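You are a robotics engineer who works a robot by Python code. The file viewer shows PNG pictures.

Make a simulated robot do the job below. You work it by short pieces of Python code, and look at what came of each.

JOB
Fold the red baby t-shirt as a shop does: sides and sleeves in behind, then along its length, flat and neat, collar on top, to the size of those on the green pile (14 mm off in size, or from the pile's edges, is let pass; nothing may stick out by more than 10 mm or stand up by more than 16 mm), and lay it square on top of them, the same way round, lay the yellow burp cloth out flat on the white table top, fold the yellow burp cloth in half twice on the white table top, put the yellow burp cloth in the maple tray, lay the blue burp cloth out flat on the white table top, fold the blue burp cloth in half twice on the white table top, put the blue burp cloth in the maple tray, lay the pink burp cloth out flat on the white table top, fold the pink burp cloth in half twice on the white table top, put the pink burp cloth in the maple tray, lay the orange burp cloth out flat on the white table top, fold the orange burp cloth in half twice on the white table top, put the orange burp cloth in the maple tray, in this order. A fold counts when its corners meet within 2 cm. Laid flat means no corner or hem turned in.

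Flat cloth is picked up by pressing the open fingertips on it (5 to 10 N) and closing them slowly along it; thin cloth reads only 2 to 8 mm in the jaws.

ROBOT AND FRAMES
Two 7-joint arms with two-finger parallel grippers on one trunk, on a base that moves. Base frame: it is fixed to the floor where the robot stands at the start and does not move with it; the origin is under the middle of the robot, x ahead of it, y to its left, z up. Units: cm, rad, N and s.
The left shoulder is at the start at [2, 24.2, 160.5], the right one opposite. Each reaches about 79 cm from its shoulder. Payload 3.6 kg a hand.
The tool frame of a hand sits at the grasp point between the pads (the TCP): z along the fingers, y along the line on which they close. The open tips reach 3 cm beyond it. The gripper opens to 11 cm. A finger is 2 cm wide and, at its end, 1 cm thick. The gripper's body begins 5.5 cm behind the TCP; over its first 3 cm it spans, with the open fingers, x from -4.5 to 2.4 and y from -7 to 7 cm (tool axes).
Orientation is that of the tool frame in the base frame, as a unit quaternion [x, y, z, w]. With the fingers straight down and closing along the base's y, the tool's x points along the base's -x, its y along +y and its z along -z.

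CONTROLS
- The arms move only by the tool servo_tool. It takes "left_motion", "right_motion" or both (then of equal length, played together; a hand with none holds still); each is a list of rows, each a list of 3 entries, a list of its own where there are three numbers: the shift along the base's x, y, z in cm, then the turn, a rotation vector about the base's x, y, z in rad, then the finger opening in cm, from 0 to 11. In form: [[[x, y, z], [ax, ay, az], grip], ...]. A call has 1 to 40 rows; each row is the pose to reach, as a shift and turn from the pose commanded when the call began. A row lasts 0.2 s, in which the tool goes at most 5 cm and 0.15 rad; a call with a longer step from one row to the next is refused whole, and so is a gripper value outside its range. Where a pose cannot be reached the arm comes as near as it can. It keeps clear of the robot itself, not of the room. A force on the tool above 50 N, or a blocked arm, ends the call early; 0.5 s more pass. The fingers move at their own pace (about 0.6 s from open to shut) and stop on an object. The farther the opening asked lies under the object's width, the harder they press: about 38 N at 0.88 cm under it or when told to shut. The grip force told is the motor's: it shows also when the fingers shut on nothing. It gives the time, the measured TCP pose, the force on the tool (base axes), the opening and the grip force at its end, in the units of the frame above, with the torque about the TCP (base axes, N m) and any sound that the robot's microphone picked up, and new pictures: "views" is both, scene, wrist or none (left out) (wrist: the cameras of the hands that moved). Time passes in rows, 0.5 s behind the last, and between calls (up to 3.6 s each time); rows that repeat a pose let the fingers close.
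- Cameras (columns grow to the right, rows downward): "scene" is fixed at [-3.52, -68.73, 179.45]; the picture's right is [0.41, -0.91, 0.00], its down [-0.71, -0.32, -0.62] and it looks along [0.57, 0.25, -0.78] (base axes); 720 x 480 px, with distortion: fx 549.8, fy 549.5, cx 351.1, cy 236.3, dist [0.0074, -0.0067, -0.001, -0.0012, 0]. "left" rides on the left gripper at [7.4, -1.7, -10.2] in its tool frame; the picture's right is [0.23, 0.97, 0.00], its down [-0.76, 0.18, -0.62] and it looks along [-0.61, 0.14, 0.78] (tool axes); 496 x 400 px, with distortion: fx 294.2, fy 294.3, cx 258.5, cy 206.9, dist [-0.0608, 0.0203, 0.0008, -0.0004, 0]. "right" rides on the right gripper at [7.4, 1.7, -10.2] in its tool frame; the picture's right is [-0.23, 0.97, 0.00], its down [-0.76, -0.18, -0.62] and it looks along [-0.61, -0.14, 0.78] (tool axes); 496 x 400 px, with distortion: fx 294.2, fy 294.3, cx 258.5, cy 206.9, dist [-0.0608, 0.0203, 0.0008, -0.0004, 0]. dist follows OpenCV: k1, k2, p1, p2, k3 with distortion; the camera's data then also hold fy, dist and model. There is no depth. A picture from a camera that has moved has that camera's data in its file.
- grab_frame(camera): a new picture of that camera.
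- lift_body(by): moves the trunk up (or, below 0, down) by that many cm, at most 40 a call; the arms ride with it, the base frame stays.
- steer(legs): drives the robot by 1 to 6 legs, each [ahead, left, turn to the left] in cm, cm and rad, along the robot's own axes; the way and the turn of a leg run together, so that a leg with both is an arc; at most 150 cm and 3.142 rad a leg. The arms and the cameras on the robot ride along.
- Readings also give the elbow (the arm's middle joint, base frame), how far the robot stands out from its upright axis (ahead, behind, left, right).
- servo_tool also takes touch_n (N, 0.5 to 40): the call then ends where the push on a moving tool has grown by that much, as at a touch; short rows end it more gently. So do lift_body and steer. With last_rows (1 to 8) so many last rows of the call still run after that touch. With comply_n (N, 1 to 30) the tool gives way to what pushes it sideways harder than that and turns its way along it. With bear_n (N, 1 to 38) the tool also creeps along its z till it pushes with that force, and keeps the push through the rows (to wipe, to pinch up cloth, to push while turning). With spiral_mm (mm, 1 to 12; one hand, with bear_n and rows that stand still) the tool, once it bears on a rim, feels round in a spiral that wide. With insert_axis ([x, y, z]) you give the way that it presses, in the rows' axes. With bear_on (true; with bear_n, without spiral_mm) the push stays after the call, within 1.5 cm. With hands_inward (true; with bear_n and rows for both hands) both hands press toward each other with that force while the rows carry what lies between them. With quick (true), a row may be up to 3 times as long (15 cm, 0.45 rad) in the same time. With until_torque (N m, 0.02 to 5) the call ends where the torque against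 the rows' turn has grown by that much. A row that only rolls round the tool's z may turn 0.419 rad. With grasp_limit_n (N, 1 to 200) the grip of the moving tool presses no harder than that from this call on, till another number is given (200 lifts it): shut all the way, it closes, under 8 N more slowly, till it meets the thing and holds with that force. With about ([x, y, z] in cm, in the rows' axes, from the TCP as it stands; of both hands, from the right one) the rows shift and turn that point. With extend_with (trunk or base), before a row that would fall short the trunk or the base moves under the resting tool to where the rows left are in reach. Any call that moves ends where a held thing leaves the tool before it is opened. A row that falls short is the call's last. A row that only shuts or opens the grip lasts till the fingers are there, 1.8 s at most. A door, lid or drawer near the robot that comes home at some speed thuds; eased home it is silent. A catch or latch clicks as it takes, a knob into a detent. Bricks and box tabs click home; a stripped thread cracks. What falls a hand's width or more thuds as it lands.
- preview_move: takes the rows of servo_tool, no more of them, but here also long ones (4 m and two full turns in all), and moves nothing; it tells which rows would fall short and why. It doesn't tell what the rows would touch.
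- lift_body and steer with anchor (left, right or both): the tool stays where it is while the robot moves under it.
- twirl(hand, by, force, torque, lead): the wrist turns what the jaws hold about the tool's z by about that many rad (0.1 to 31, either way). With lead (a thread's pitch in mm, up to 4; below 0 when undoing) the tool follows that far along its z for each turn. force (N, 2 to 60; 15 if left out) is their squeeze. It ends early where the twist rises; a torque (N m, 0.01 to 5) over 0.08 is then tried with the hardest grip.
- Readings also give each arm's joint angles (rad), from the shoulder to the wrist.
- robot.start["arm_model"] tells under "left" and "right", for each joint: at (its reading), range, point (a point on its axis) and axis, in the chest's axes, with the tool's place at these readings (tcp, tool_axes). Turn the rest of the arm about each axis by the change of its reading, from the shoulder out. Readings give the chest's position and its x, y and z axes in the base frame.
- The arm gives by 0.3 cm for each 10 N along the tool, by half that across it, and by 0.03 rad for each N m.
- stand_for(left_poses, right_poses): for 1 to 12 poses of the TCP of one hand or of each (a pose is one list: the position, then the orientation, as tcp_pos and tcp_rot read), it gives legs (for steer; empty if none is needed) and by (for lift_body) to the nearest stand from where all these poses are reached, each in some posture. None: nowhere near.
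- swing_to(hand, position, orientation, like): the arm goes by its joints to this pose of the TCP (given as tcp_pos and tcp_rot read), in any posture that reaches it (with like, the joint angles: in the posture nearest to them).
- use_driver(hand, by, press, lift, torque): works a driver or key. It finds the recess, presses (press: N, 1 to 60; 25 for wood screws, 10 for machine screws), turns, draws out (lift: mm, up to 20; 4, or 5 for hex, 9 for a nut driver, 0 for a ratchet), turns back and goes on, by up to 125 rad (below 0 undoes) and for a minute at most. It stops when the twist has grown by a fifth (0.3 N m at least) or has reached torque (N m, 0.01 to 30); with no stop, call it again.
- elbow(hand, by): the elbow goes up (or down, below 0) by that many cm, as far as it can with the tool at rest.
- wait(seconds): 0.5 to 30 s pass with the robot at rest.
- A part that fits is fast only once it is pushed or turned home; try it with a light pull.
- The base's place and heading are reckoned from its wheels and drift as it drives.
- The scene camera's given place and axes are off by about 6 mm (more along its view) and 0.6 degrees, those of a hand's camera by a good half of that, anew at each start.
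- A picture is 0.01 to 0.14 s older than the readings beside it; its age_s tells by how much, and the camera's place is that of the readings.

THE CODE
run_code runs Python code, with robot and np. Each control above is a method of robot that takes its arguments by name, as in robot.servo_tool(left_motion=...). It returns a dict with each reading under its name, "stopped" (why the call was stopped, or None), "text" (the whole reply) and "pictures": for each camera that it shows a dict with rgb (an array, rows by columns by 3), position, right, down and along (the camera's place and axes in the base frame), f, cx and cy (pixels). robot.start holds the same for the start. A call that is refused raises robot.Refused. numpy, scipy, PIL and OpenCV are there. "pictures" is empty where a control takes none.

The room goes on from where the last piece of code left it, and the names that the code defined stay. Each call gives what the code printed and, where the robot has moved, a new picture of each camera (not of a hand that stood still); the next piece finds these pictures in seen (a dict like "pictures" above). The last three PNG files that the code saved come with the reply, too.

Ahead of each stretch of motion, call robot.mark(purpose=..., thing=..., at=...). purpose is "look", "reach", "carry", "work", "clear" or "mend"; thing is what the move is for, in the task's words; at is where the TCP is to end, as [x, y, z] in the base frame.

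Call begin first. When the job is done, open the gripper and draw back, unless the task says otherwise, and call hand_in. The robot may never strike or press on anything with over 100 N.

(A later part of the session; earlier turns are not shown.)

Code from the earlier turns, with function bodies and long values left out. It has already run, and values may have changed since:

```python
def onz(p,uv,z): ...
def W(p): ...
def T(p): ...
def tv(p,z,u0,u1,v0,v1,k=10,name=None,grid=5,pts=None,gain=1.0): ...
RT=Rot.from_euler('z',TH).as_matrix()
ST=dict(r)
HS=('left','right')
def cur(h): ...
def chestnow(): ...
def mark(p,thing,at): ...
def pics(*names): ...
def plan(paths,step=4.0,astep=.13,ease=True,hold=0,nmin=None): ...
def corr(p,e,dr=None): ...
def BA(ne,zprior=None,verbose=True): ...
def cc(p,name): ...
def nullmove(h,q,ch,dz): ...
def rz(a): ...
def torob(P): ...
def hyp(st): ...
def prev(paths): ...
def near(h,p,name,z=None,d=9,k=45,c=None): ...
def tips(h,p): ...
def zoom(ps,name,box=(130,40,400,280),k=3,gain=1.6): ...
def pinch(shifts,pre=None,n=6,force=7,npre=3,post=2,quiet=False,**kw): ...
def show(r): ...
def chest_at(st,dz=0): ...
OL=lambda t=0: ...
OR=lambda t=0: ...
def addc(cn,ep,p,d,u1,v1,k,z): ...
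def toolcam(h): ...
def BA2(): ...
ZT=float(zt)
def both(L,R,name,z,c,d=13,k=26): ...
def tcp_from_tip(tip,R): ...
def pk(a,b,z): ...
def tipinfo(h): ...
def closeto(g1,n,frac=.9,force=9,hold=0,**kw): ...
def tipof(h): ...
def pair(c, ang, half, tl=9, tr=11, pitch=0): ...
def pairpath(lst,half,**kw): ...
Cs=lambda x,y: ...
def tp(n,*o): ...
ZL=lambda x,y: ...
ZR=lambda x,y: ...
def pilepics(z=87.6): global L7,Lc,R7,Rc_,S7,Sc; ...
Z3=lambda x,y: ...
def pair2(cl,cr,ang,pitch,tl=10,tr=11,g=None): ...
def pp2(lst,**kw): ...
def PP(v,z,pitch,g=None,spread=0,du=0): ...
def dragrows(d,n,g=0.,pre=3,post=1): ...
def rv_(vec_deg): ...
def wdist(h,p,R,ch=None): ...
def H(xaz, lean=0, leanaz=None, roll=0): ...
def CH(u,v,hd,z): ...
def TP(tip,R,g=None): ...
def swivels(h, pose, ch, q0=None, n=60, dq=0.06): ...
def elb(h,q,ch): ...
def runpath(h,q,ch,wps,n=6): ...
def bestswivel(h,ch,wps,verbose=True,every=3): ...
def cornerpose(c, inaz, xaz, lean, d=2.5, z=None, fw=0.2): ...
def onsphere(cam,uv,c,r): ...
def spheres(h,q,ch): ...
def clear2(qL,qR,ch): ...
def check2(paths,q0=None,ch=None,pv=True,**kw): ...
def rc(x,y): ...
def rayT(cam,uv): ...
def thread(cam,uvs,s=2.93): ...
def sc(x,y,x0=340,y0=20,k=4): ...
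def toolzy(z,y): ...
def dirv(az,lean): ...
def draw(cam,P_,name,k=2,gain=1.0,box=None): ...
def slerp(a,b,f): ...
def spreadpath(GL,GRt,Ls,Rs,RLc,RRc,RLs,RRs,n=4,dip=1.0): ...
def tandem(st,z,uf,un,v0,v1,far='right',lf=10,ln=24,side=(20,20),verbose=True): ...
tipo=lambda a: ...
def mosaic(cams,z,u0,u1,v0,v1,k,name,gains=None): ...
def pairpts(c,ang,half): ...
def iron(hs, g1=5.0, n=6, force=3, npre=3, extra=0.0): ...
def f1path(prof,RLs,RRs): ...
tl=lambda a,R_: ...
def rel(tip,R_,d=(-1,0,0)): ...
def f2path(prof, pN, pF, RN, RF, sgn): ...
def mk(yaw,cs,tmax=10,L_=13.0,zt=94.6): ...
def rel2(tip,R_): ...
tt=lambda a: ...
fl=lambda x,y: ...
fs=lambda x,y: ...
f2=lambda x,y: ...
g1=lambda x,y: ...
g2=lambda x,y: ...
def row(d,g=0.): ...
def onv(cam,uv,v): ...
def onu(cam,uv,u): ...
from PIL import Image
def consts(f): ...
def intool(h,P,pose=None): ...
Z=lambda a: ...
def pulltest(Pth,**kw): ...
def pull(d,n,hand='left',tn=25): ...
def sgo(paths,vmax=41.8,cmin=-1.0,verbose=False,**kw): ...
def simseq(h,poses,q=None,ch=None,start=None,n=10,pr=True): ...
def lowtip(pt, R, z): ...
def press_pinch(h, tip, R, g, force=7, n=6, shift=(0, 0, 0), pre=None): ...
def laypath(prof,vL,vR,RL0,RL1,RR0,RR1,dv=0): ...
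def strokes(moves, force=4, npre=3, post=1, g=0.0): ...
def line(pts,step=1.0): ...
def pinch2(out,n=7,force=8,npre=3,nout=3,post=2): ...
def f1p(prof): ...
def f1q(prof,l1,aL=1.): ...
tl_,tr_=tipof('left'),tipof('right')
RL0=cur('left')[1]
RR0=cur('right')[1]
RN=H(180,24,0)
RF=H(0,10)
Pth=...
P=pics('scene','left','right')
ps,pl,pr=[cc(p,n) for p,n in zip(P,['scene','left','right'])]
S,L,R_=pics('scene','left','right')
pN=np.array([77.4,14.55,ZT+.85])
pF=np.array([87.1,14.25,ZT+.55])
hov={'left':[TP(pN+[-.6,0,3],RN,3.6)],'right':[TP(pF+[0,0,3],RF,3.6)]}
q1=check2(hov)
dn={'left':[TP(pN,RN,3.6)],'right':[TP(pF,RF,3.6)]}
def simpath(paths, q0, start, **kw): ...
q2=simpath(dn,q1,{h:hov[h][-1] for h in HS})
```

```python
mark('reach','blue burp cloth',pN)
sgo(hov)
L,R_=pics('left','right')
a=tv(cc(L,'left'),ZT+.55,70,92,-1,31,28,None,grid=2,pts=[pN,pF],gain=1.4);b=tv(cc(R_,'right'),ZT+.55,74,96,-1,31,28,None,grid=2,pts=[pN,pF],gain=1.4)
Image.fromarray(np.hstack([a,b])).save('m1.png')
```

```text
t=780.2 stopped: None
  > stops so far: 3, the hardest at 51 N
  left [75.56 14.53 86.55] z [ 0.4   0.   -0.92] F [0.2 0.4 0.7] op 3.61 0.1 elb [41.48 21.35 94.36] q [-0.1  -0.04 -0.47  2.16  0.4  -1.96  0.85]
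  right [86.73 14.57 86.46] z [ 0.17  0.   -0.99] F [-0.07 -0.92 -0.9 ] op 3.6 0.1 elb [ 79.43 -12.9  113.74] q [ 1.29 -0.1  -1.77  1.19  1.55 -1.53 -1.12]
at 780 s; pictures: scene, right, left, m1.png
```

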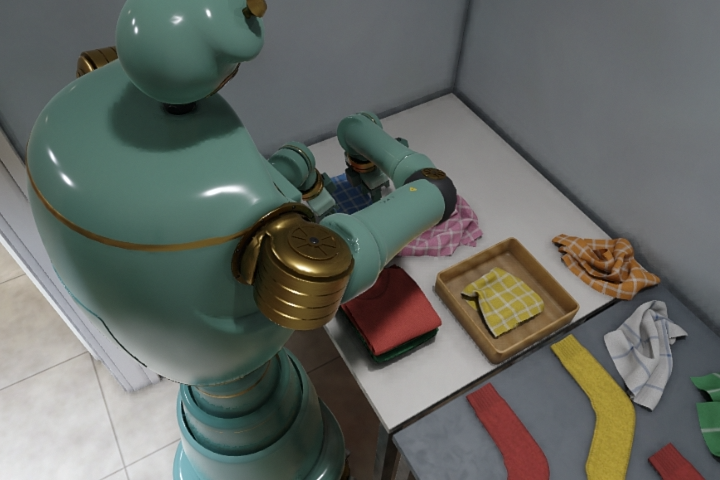

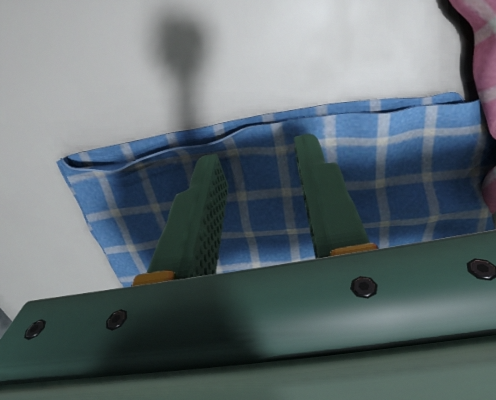

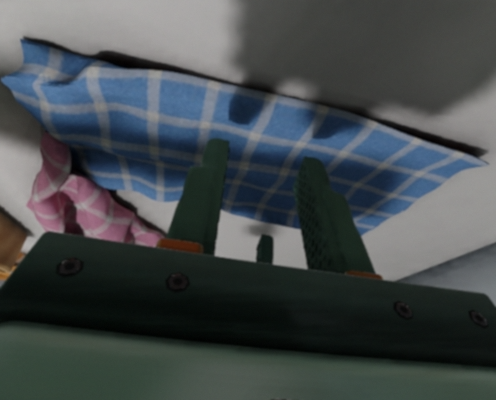

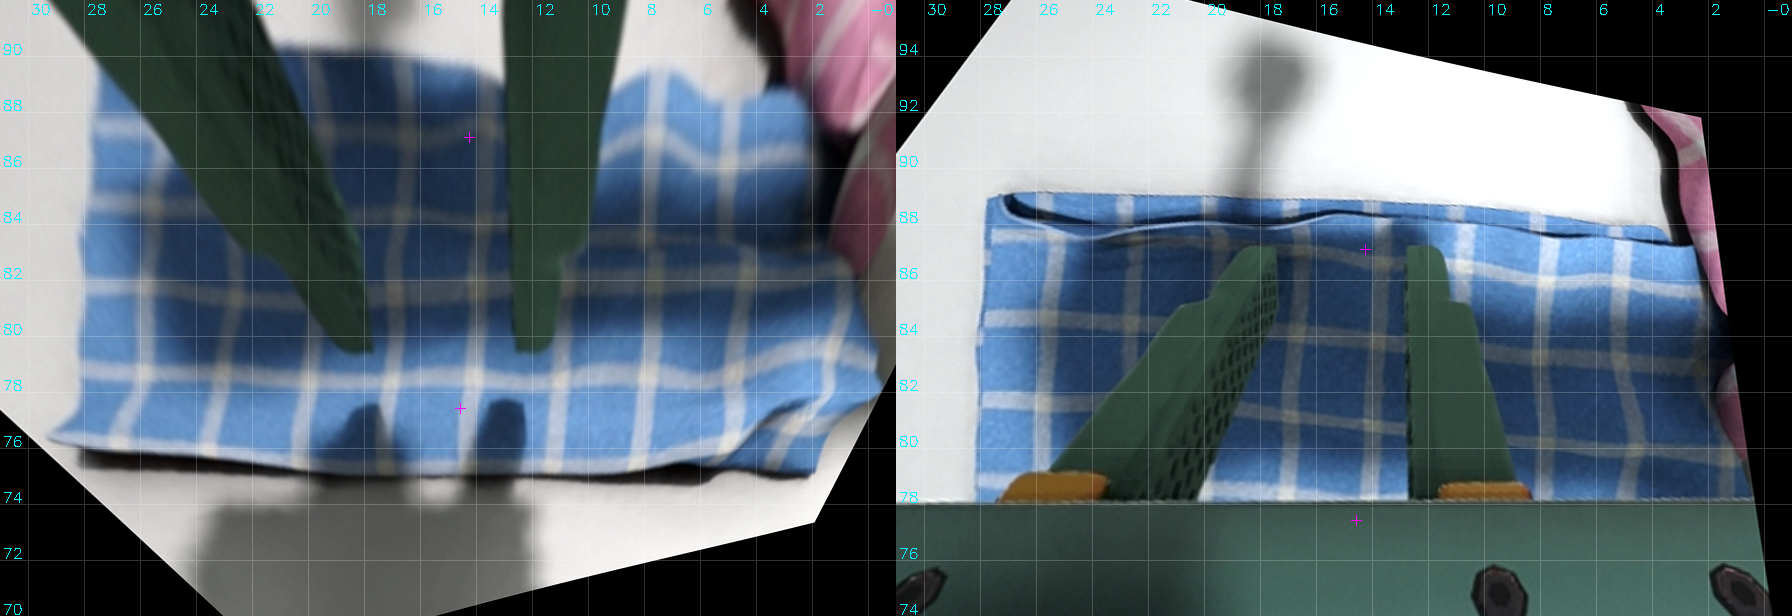

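```python
pN=np.array([77.3,14.75,ZT+.85]);pF=np.array([87.3,14.45,ZT+.55])
sgo({'left':[TP(pN,RN,3.6)],'right':[TP(pF,RF,3.6)]},step=1.5)
pinch({'left':[0,0,0],'right':[0,0,0]},n=7,force=10.5)
L,R_=pics('left','right')
zoom([L,R_],'w.png',box=(100,40,420,300),k=3,gain=1.7)
```

```text
t=781.5 stopped: None
  > stops so far: 3, the hardest at 51 N
  left [76.09 14.69 83.33] z [ 0.41 -0.   -0.91] F [ 0.02  0.64 -0.1 ] op 3.61 0.0 elb [41.33 23.37 94.57] q [-0.09  0.02 -0.49  2.07  0.37 -1.8   0.84]
  right [86.94 14.29 83.43] z [ 0.17  0.   -0.99] F [ 1.38  0.15 -0.4 ] op 3.6 0.1 elb [ 78.43 -12.32 112.4 ] q [ 1.23 -0.12 -1.78  1.1   1.49 -1.47 -1.18]
t=790.3 stopped: None
  > stops so far: 3, the hardest at 51 N
  left [76.36 14.62 83.24] z [ 0.41 -0.01 -0.91] F [-0.39 -1.66  9.4 ] op 0.34 38.1 elb [41.48 23.1  94.26] q [-0.09  0.02 -0.48  2.06  0.37 -1.78  0.84]
  right [86.86 14.43 83.33] z [ 0.18  0.   -0.98] F [-0.31  1.26 10.1 ] op 0.68 5.5 elb [ 78.33 -12.22 112.02] q [ 1.23 -0.12 -1.78  1.09  1.47 -1.46 -1.18]
at 790 s; pictures: scene, right, left, w.png
```

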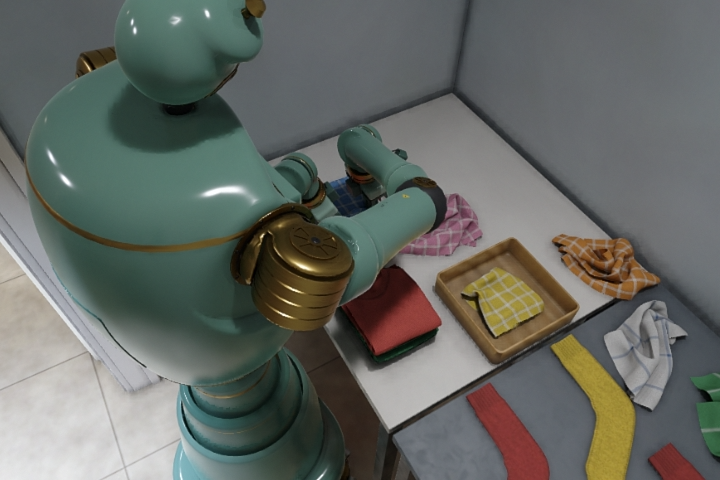

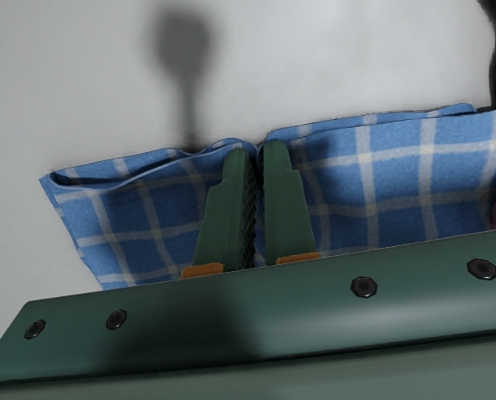

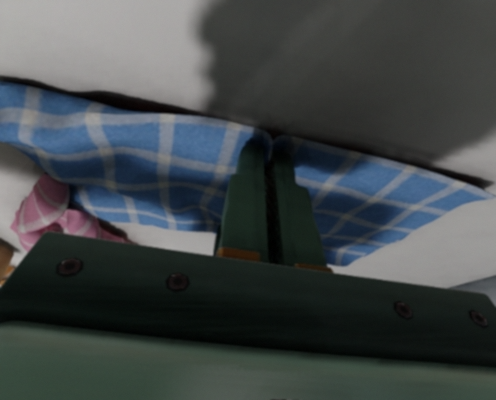

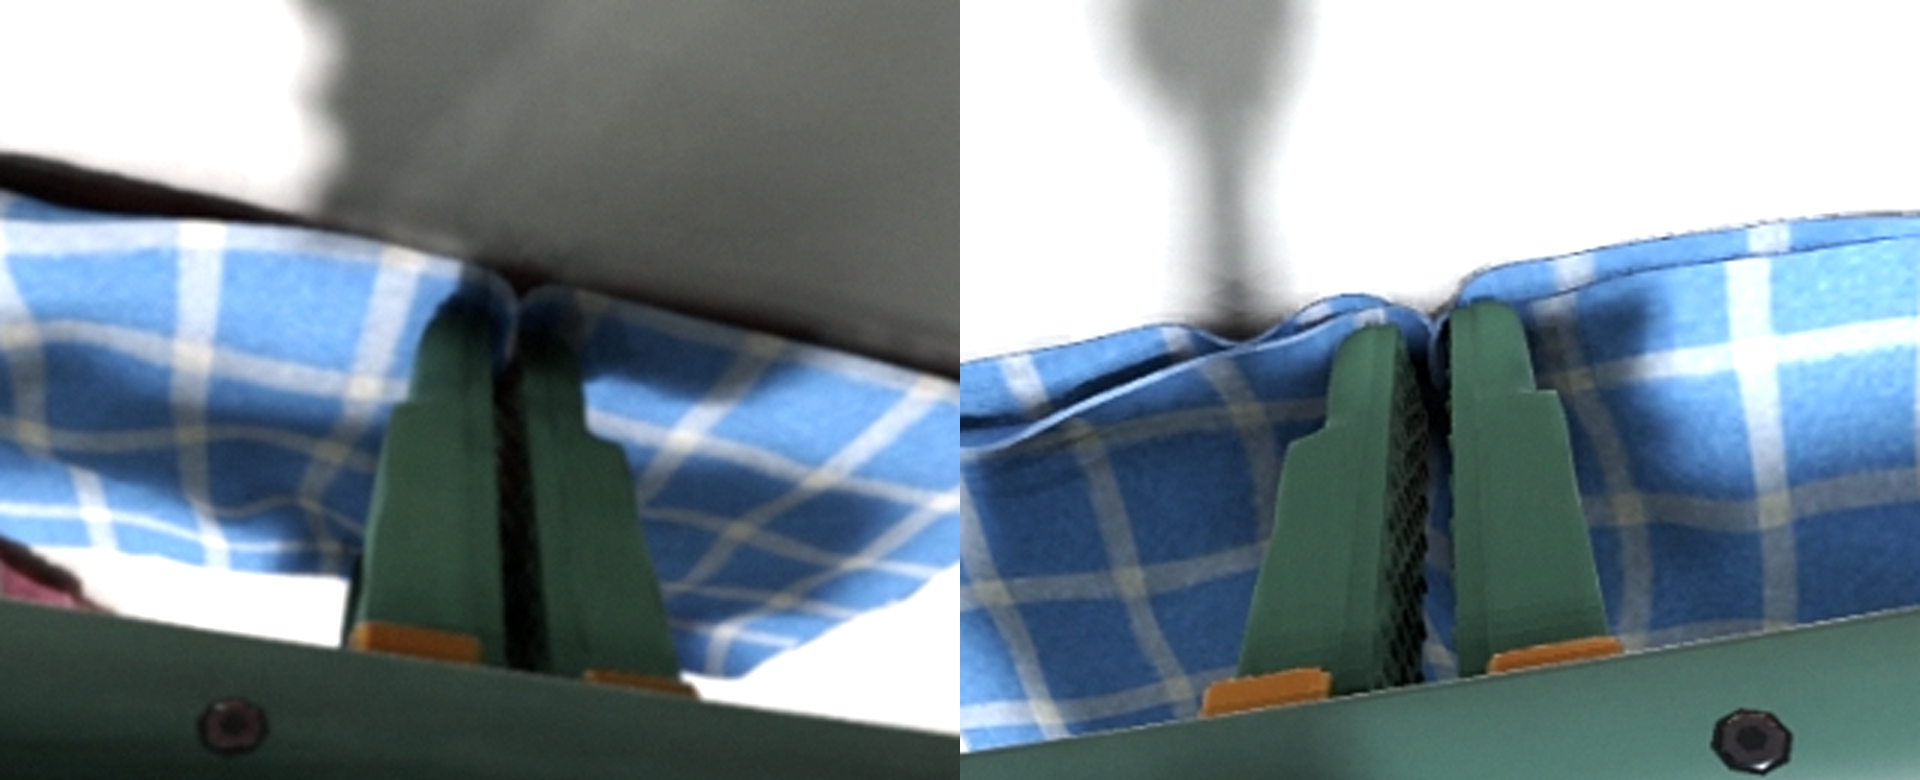

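```python
def tipnow(h):
    p,R,g=cur(h);return p+3*(RT.T@R.as_matrix())[:,2]
print(tipnow('left'),tipnow('right'))
mark('work','blue burp cloth',[77,14,84])
c0=(pN+pF)/2
pth=f2path([(c0[0],c0[1],ZT+.75,0,0),(c0[0],c0[1],ZT+1.2,0,0)],pN,pF,RN,RF,1)
rows1,_=plan(pth,step=.3,nmin=4)
pth=f2path([(c0[0],c0[1],ZT+.8,0,0),(c0[0],c0[1]-.1,ZT+1.3,0,0),(c0[0]+.2,c0[1]-.6,84,0,0),(c0[0]+.6,c0[1]-1.2,88.5,-4,0)],pN,pF,RN,RF,1)
sgo(pth,step=.9)
L,R_=pics('left','right')
zoom([L,R_],'w.png',box=(60,20,460,320),k=2.4,gain=1.7)
```

```text
[77.6  14.6  80.51] [87.4  14.44 80.38]
t=793.1 stopped: None
  > stops so far: 3, the hardest at 51 N
  left [76.87 14.15 91.15] z [ 0.4  -0.02 -0.92] F [ 0.2 -0.6  0.3] op 0.34 38.3 elb [45.14 21.61 94.22] q [ 0.02 -0.05 -0.5   2.23  0.61 -2.23  0.96]
  right [87.47 12.93 90.95] z [ 0.17 -0.01 -0.99] F [-0.02 -0.14  0.4 ] op 0.24 37.8 elb [ 80.93 -14.76 116.35] q [ 1.38 -0.02 -1.73  1.33  1.64 -1.64 -0.98]
at 793 s; pictures: scene, right, left, w.png
```

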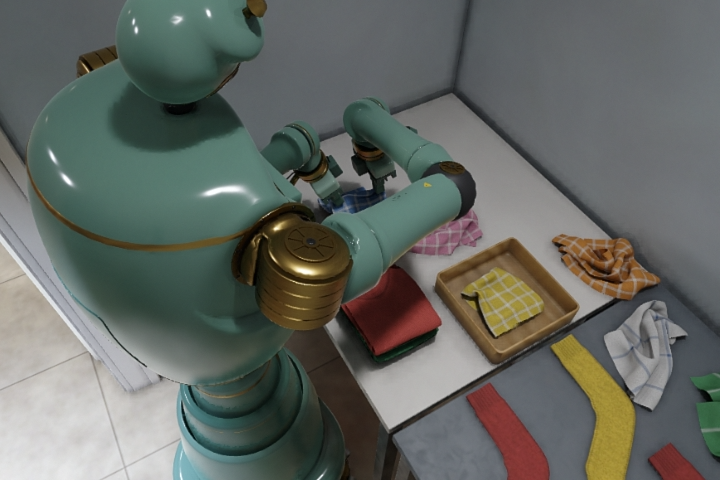

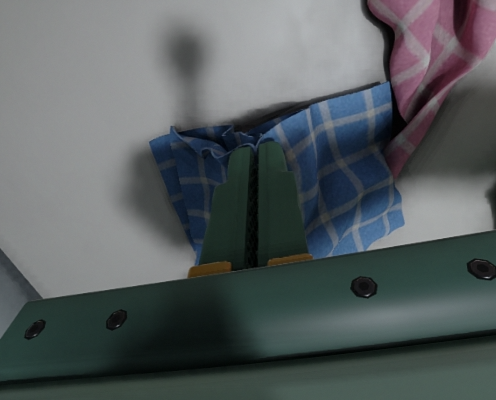

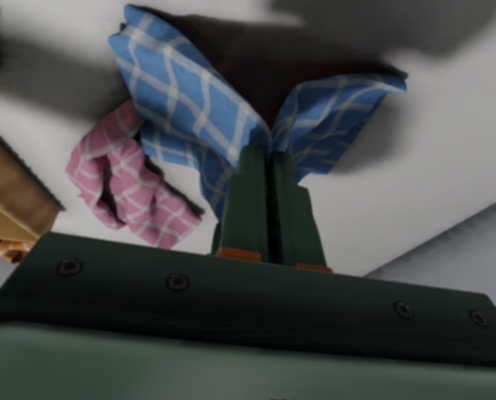

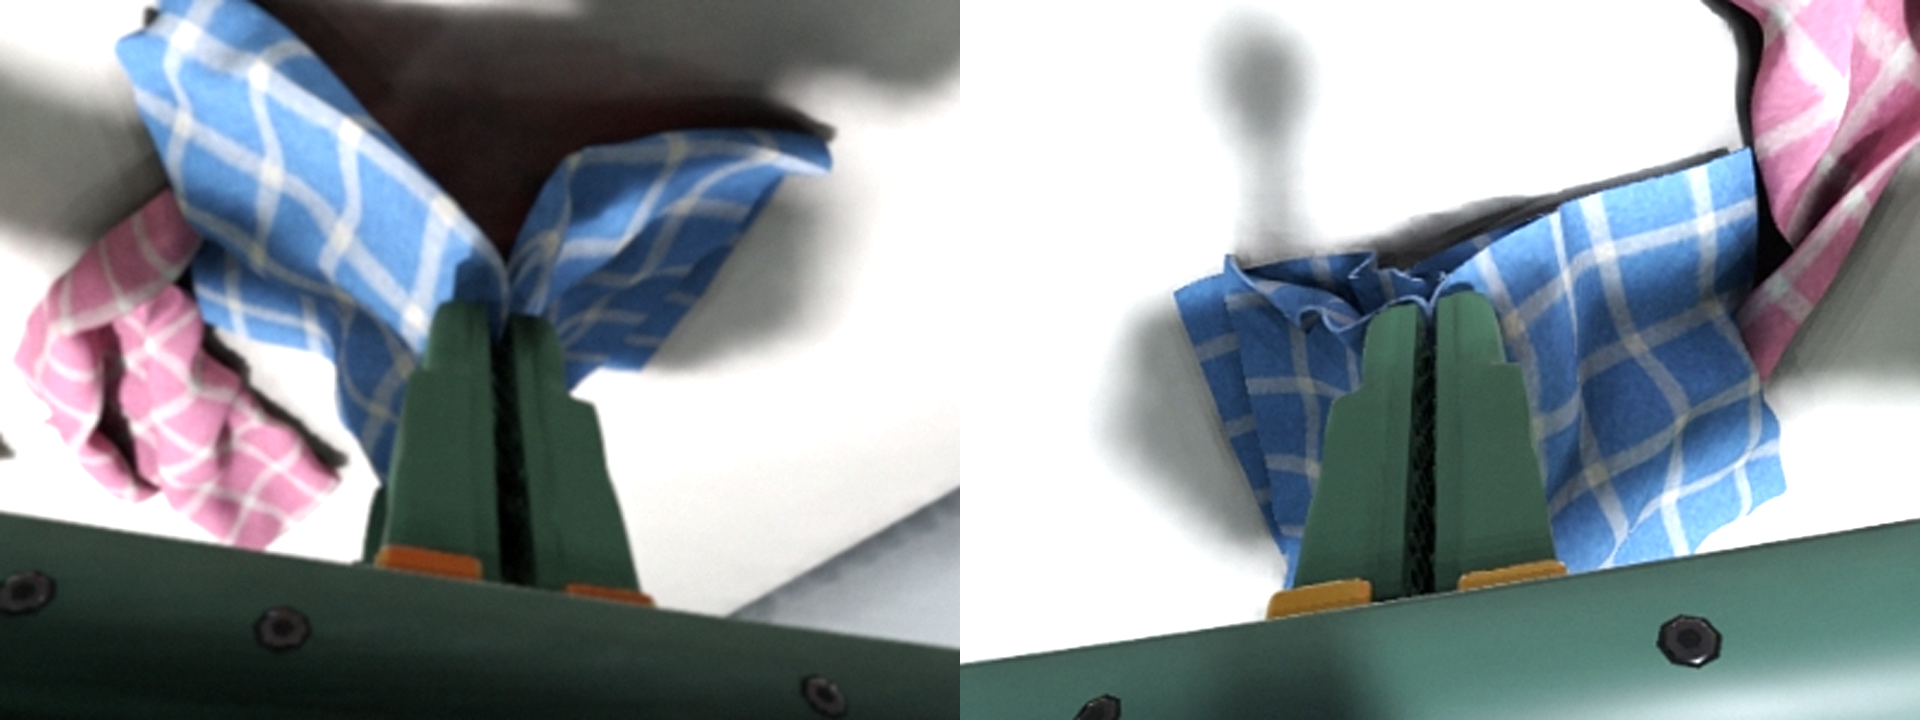

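```python
S,L,R_=pics('scene','left','right')
zoom([R_],'w.png',box=(135,70,415,250),k=6.5,gain=2.2)
zoom([L],'w2.png',box=(100,0,420,250),k=4.5,gain=2.6)
zoom([S],'s.png',box=(290,140,440,250),k=9,gain=2.2)
```

```text
at 793 s; pictures: w.png, w2.png, s.png
```

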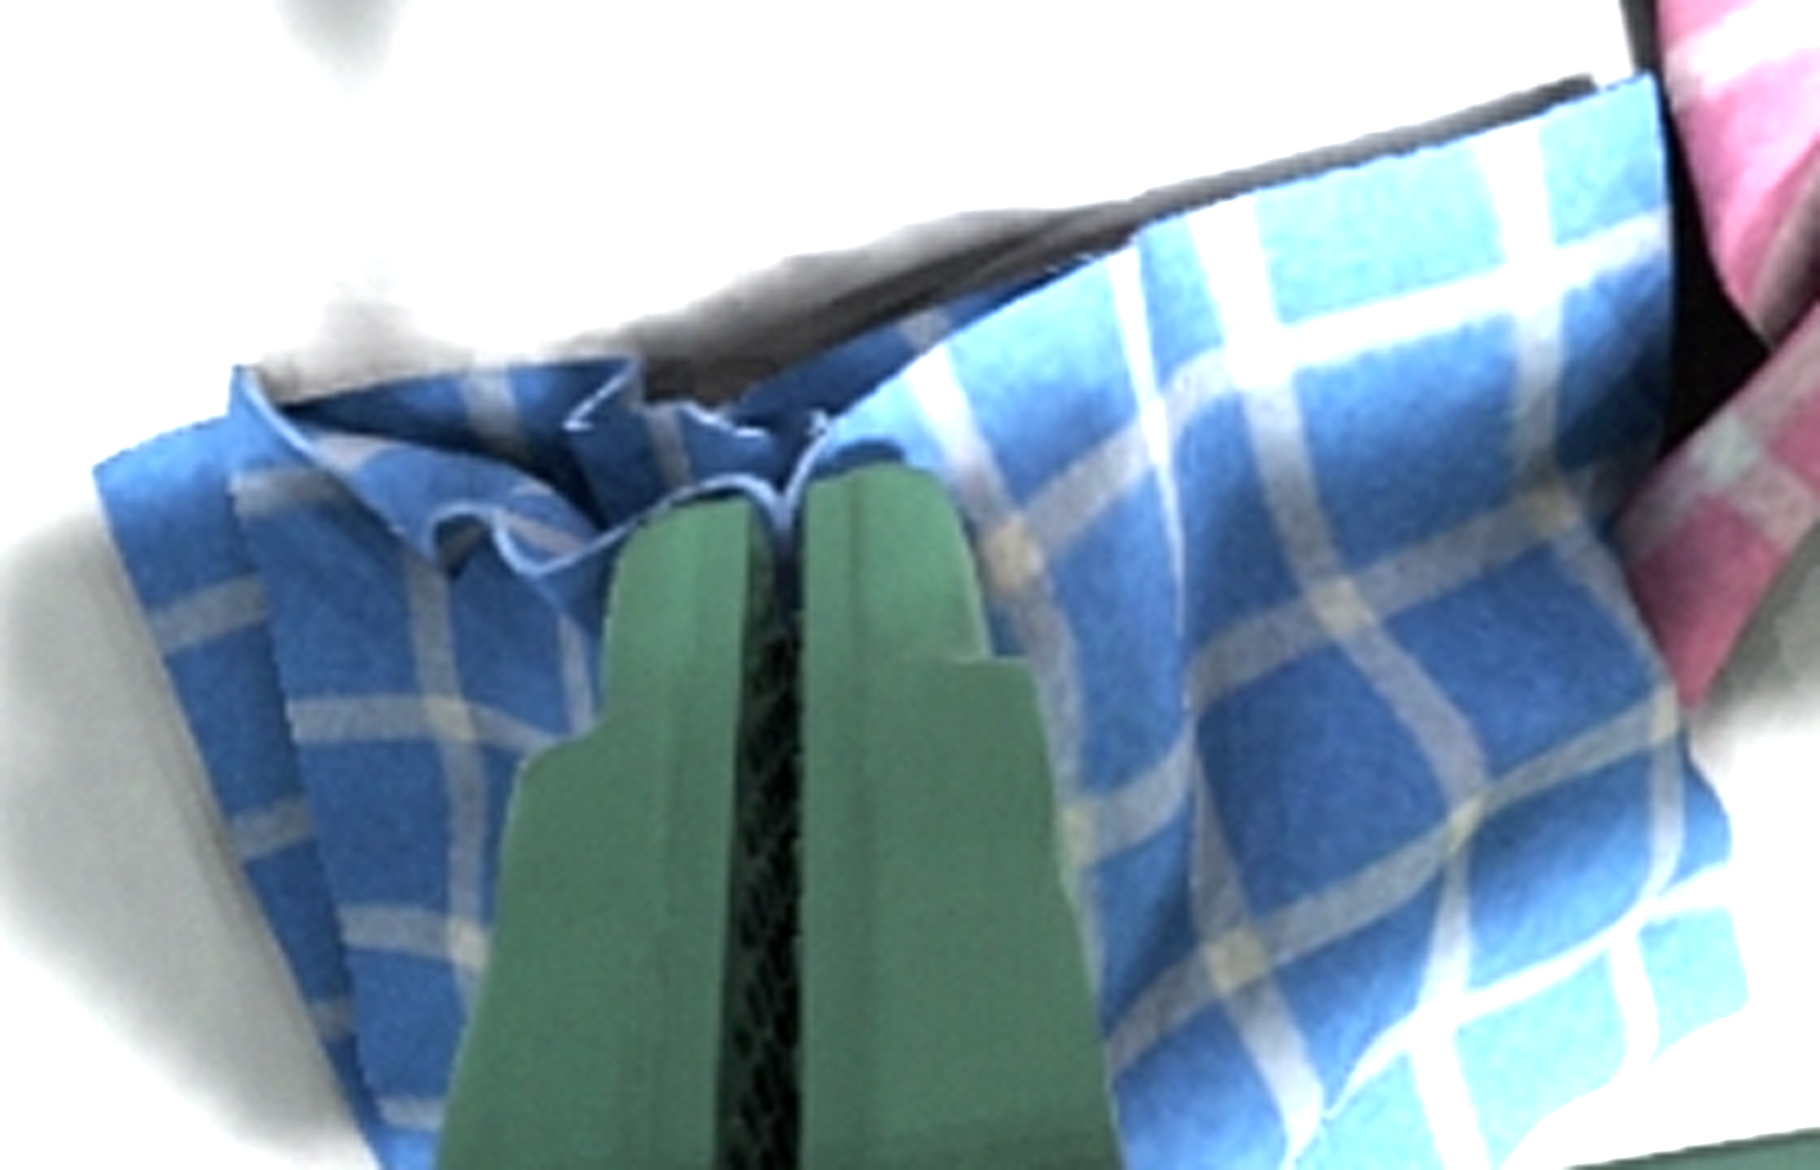

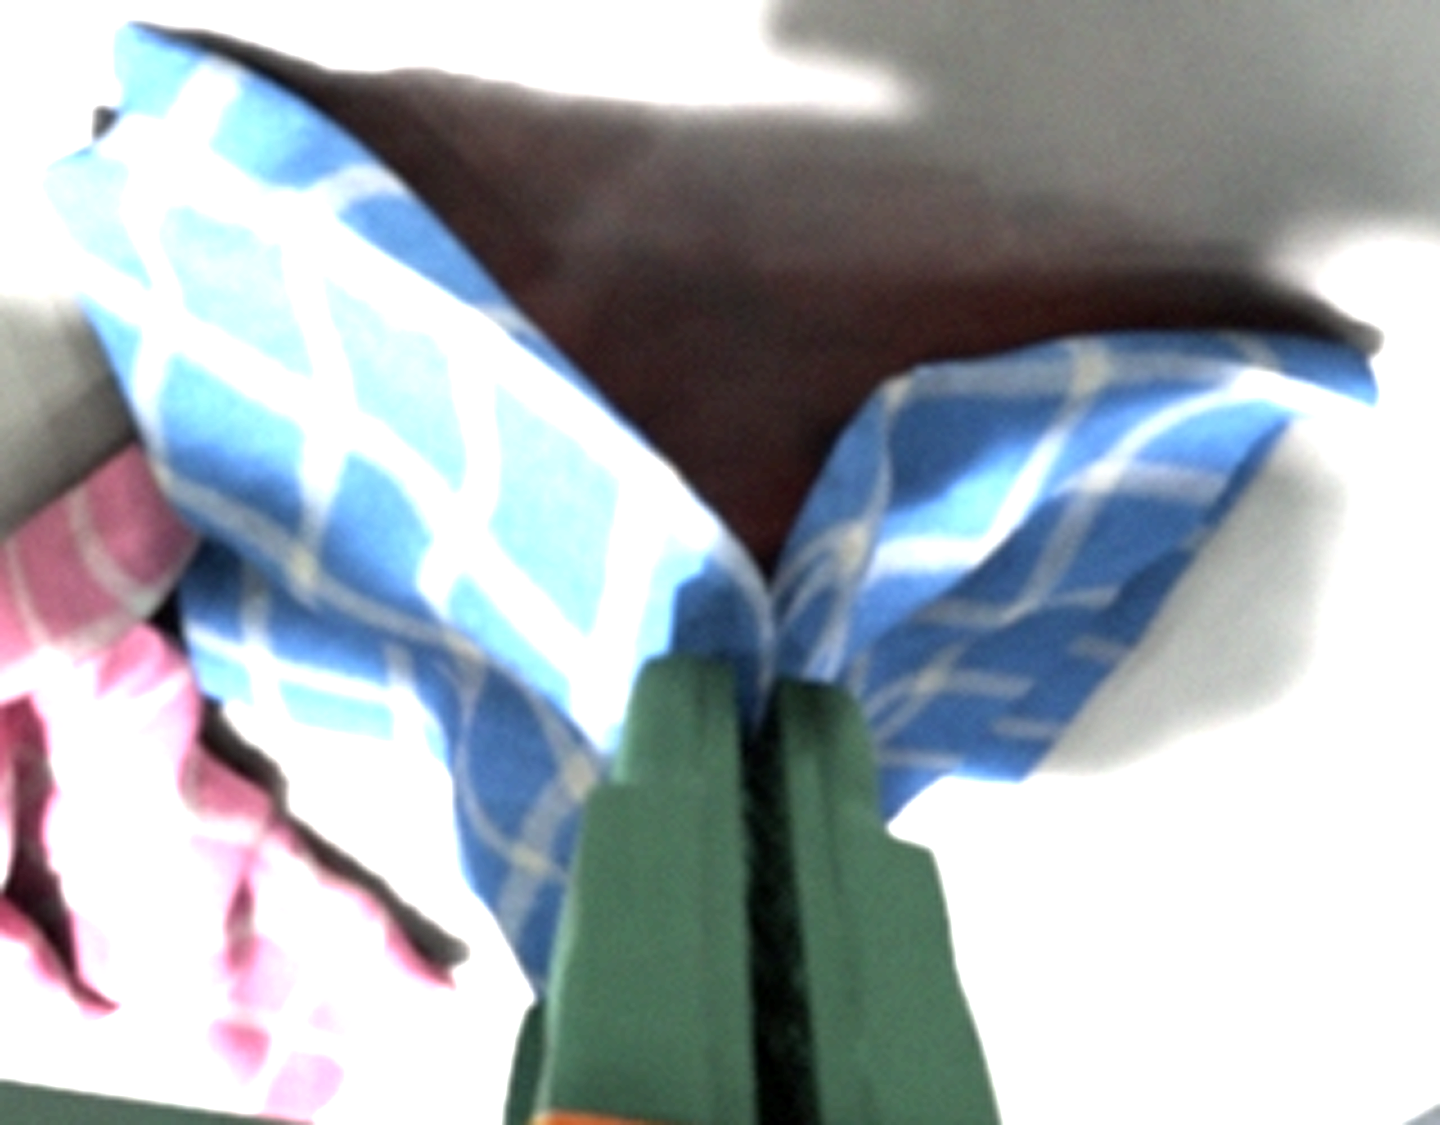

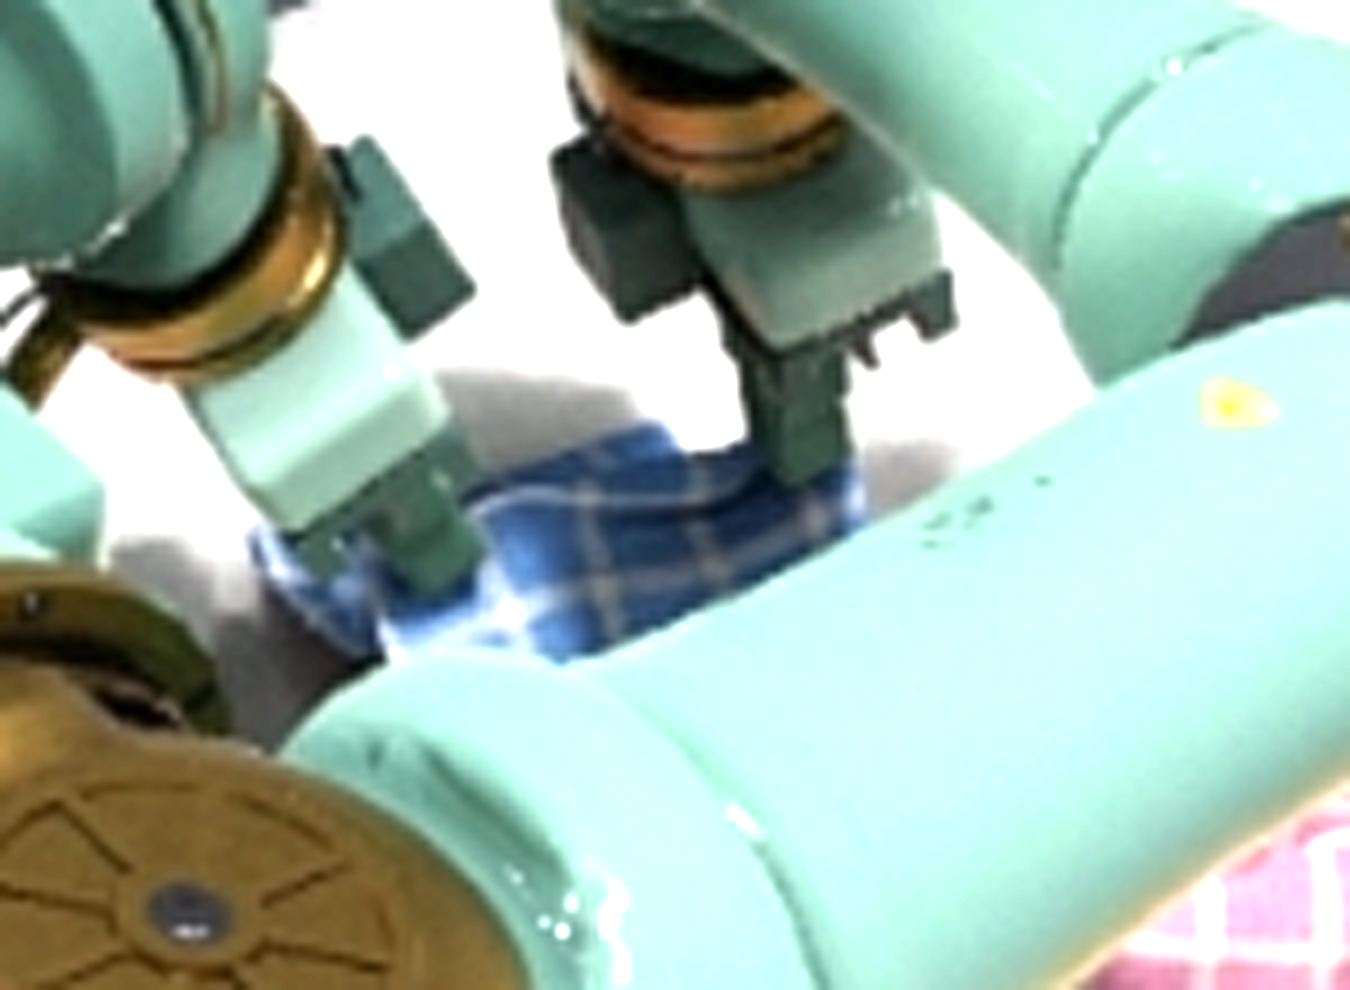

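```python
Rprev=cc(R_,'right')
mark('mend','blue burp cloth',[87.4,12.9,88.8])
pr,Rr,_=cur('right');tr=tipnow('right');print(tr,tipnow('left'))
sgo({'right':[TP(tr+[-.15,.1,-1.8],Rr,0),TP(tr+[-.15,.1,-2.1],Rr,1.5),TP(tr+[-.15,.1,-2.1],Rr,4.6)]},step=.7)
S,L,R_=pics('scene','left','right')
zoom([R_],'w.png',box=(115,60,415,260),k=6,gain=2.0)
zoom([S],'s.png',box=(290,140,440,250),k=7,gain=2.2)
```

```text
[87.99 12.89 87.99] [78.08 14.08 88.4 ]
t=794.6 stopped: None
  > stops so far: 3, the hardest at 51 N
  left [76.87 14.14 91.15] z [ 0.4  -0.02 -0.92] F [0.35 0.88 0.1 ] op 0.34 37.7 elb [45.14 21.61 94.22] q [ 0.01 -0.05 -0.5   2.23  0.61 -2.23  0.96]
  right [87.02 13.22 88.77] z [ 0.17 -0.02 -0.99] F [ 0.2 -0.1 -0.5] op 4.58 0.1 elb [ 80.3  -14.41 115.29] q [ 1.33 -0.04 -1.74  1.28  1.6  -1.61 -1.  ]
at 795 s; pictures: scene, right, w.png, s.png
```

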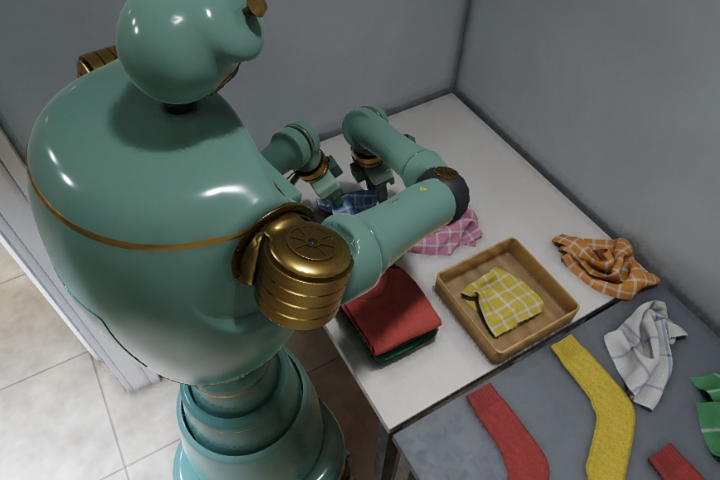

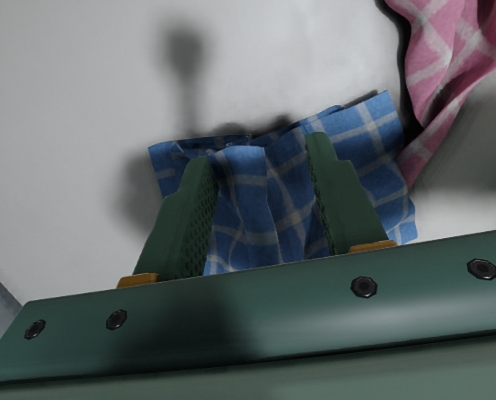

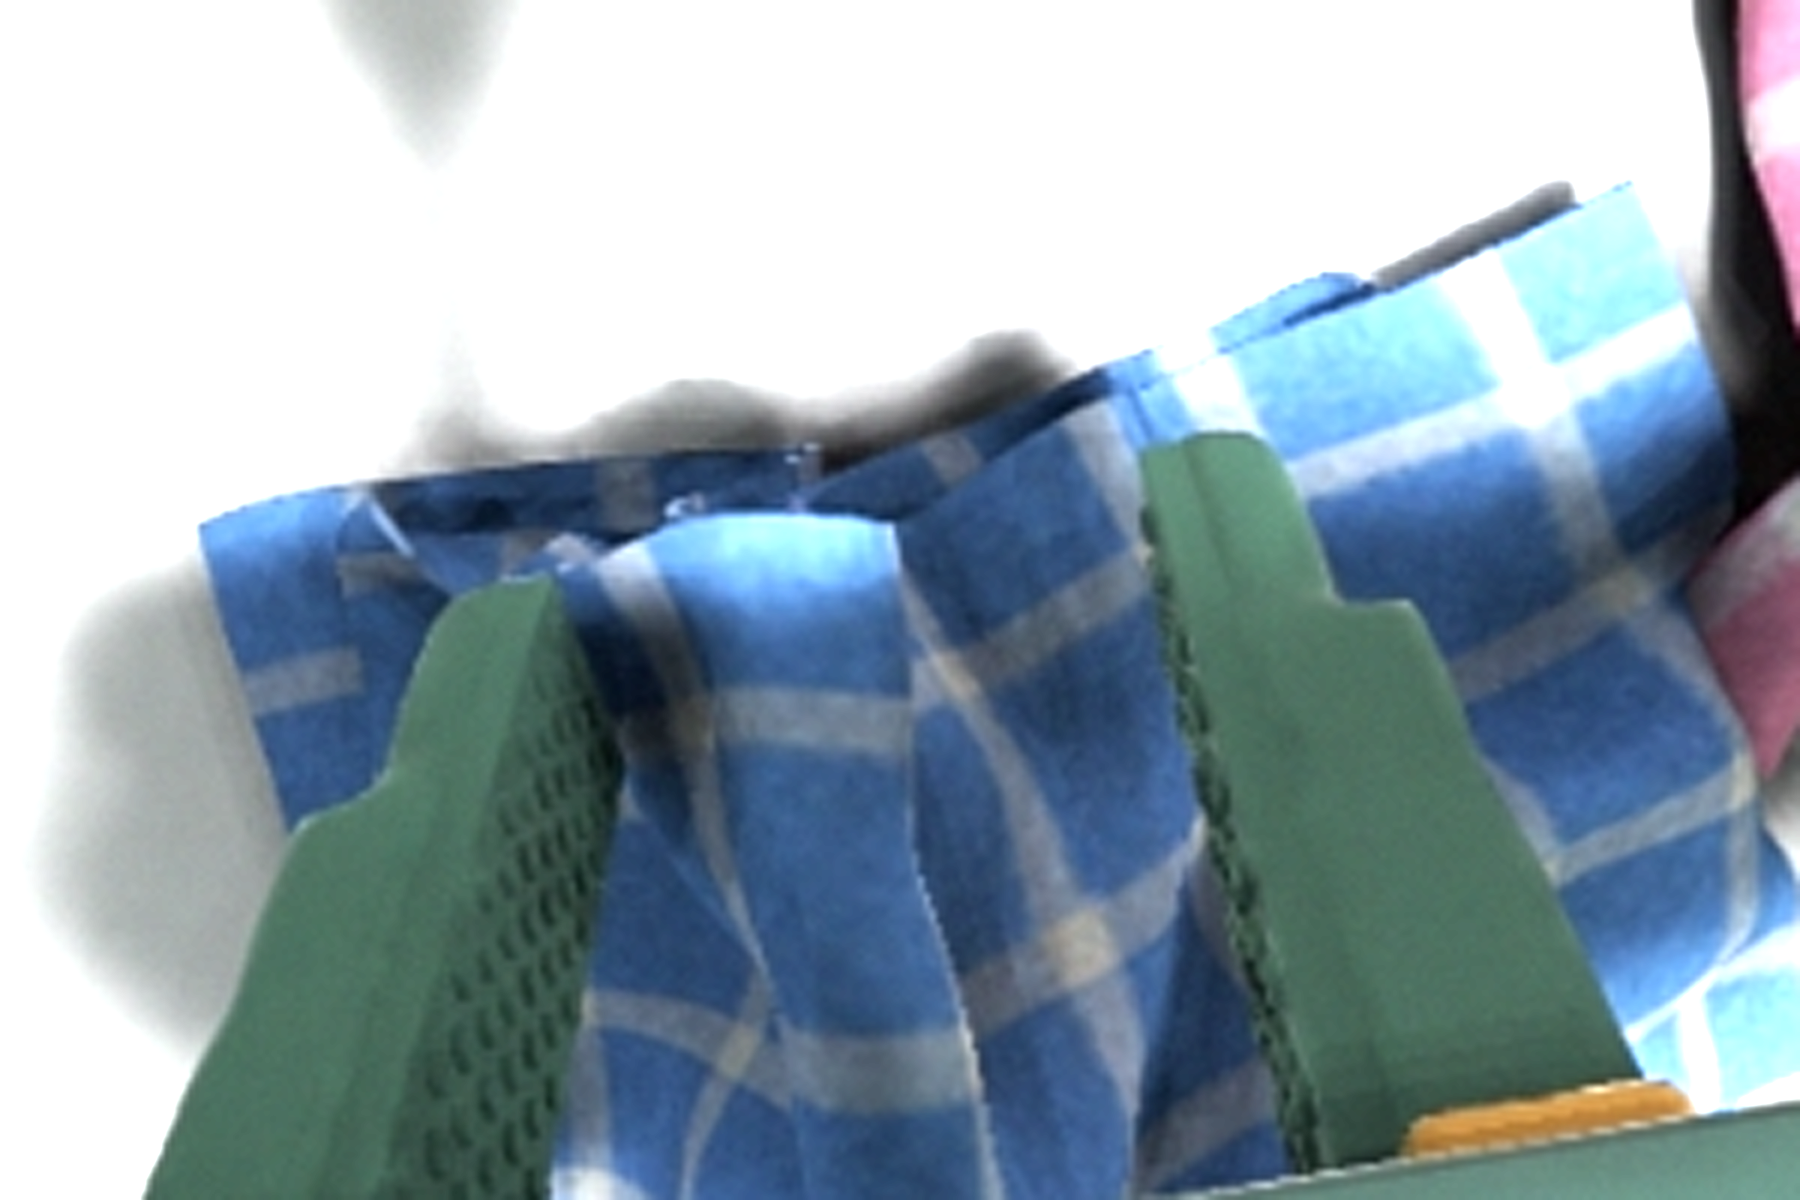

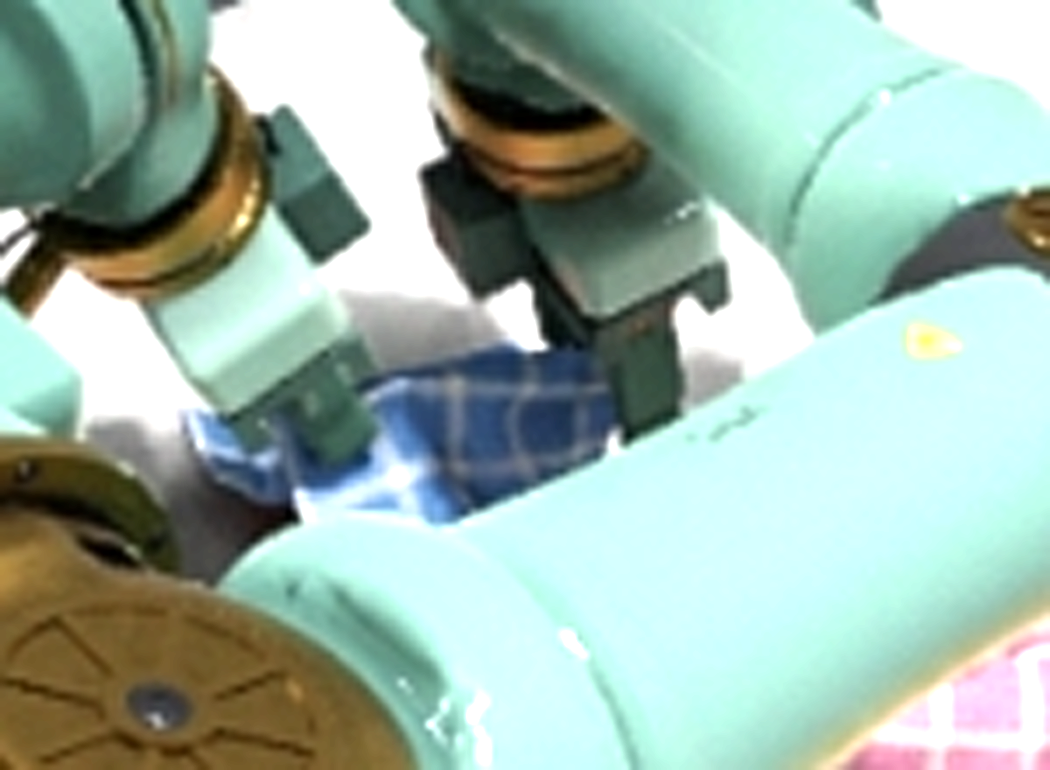

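```python
Rc=cc(R_,'right');Lc=cc(L,'left')
for n,uv,z in [('outer left far',(175,141.7),ZT+.7),('inner left far',(148.3,146.7),ZT+.2),('outer right far',(386.7,90.8),ZT+.8),('right near',(416,236),ZT+.5)]:
    print(n,T(onz(Rc,[uv],z)).round(1))
a=tv(Lc,ZT+.5,70,94,-1,31,26,None,grid=2,gain=1.7);b=tv(Rc,ZT+.5,72,96,-1,31,26,None,grid=2,gain=1.5)
Image.fromarray(np.hstack([a,b])).save('m1.png')
print([k for k in ST if 'torque' in k],ST['right_torque'] if 'right_torque' in ST else None)
```

```text
outer left far [88.7 18.9 80.6]
inner left far [88.8 21.  80.1]
outer right far [88.   5.1 80.7]
right near [76.4  3.9 80.4]
['left_torque', 'right_torque'] [-0.03, 0.02, 0.01]
at 795 s; pictures: m1.png
```

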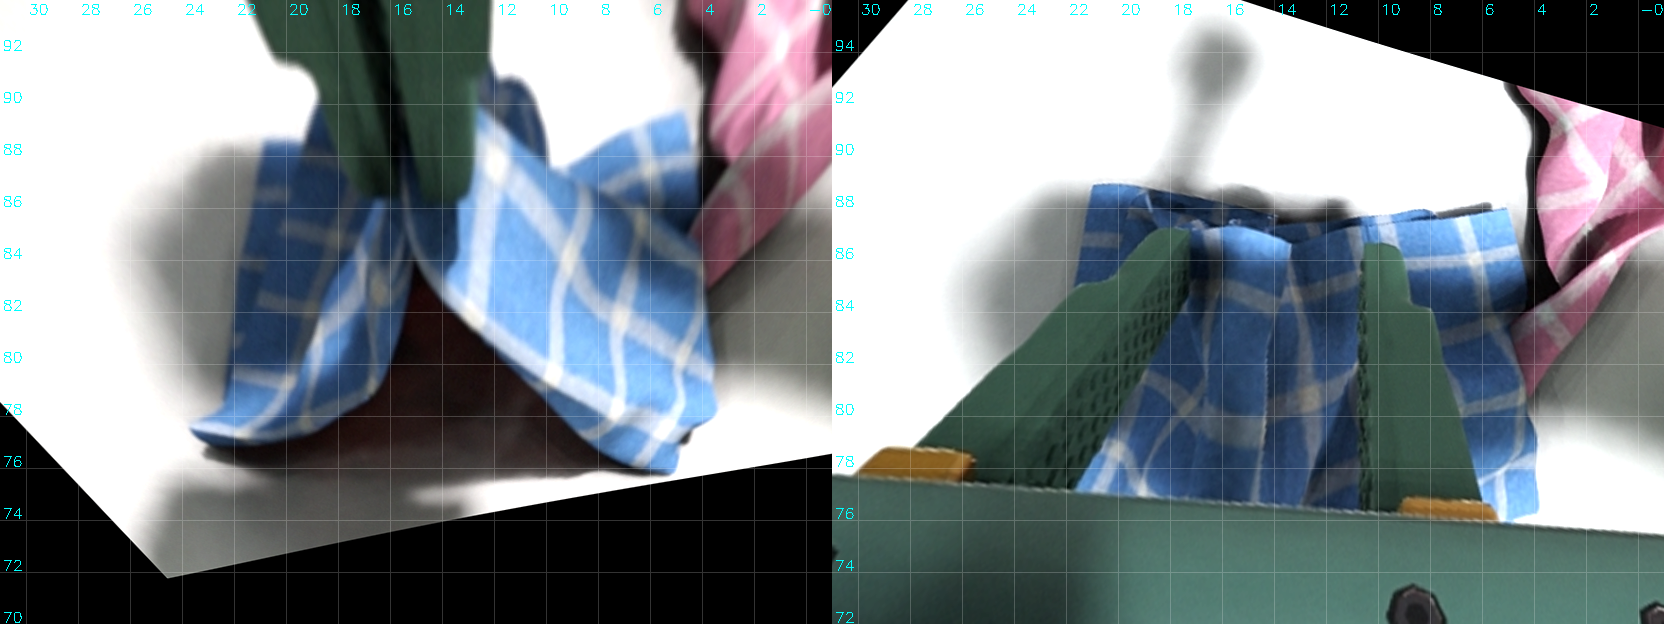

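```python
RD=H(-15,0)
mark('mend','blue burp cloth',[85,6.4,83.3])
tr=tipnow('right')
sgo({'right':[TP(tr+[.3,-1.5,.8],cur('right')[1],3.5),TP([87,7,84.8],RD,0.),TP([85.2,6.4,82],RD,0.),TP([85,6.3,ZT+.5],RD,0.)]},step=2.5)
r=strokes({'right':[[0,0,0]]},force=4.5,npre=2,post=0)
L,R_=pics('left','right');zoom([L,R_],'w.png',box=(60,0,460,300),k=2.4,gain=1.7)
print(tipnow('right'))
```

```text
t=796.8 stopped: None
  > stops so far: 3, the hardest at 51 N
  left [76.87 14.14 91.15] z [ 0.4  -0.02 -0.92] F [-0.26 -0.32 -0.2 ] op 0.34 38.0 elb [45.14 21.61 94.22] q [ 0.01 -0.05 -0.5   2.23  0.61 -2.23  0.96]
  right [85.48  6.   83.64] z [ 0.01  0.01 -1.  ] F [ 1.32 -0.27  0.  ] op 0.0 29.6 elb [ 80.62 -21.11 112.02] q [ 1.23  0.17 -1.74  1.4   1.61 -1.52 -0.94]
t=797.9 stopped: None
  > stops so far: 3, the hardest at 51 N
  left [76.84 14.13 91.16] z [ 0.4  -0.02 -0.92] F [-0.22 -0.54  0.2 ] op 0.34 37.7 elb [45.06 21.81 94.5 ] q [ 0.01 -0.05 -0.5   2.23  0.61 -2.22  0.96]
  right [85.38  6.13 83.23] z [ 0.01  0.   -1.  ] F [-0.45 -1.58  5.4 ] op 0.0 29.4 elb [ 80.4  -20.58 111.61] q [ 1.22  0.17 -1.74  1.39  1.6  -1.51 -0.95]
[85.4   6.14 80.23]
at 798 s; pictures: scene, right, w.png
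```

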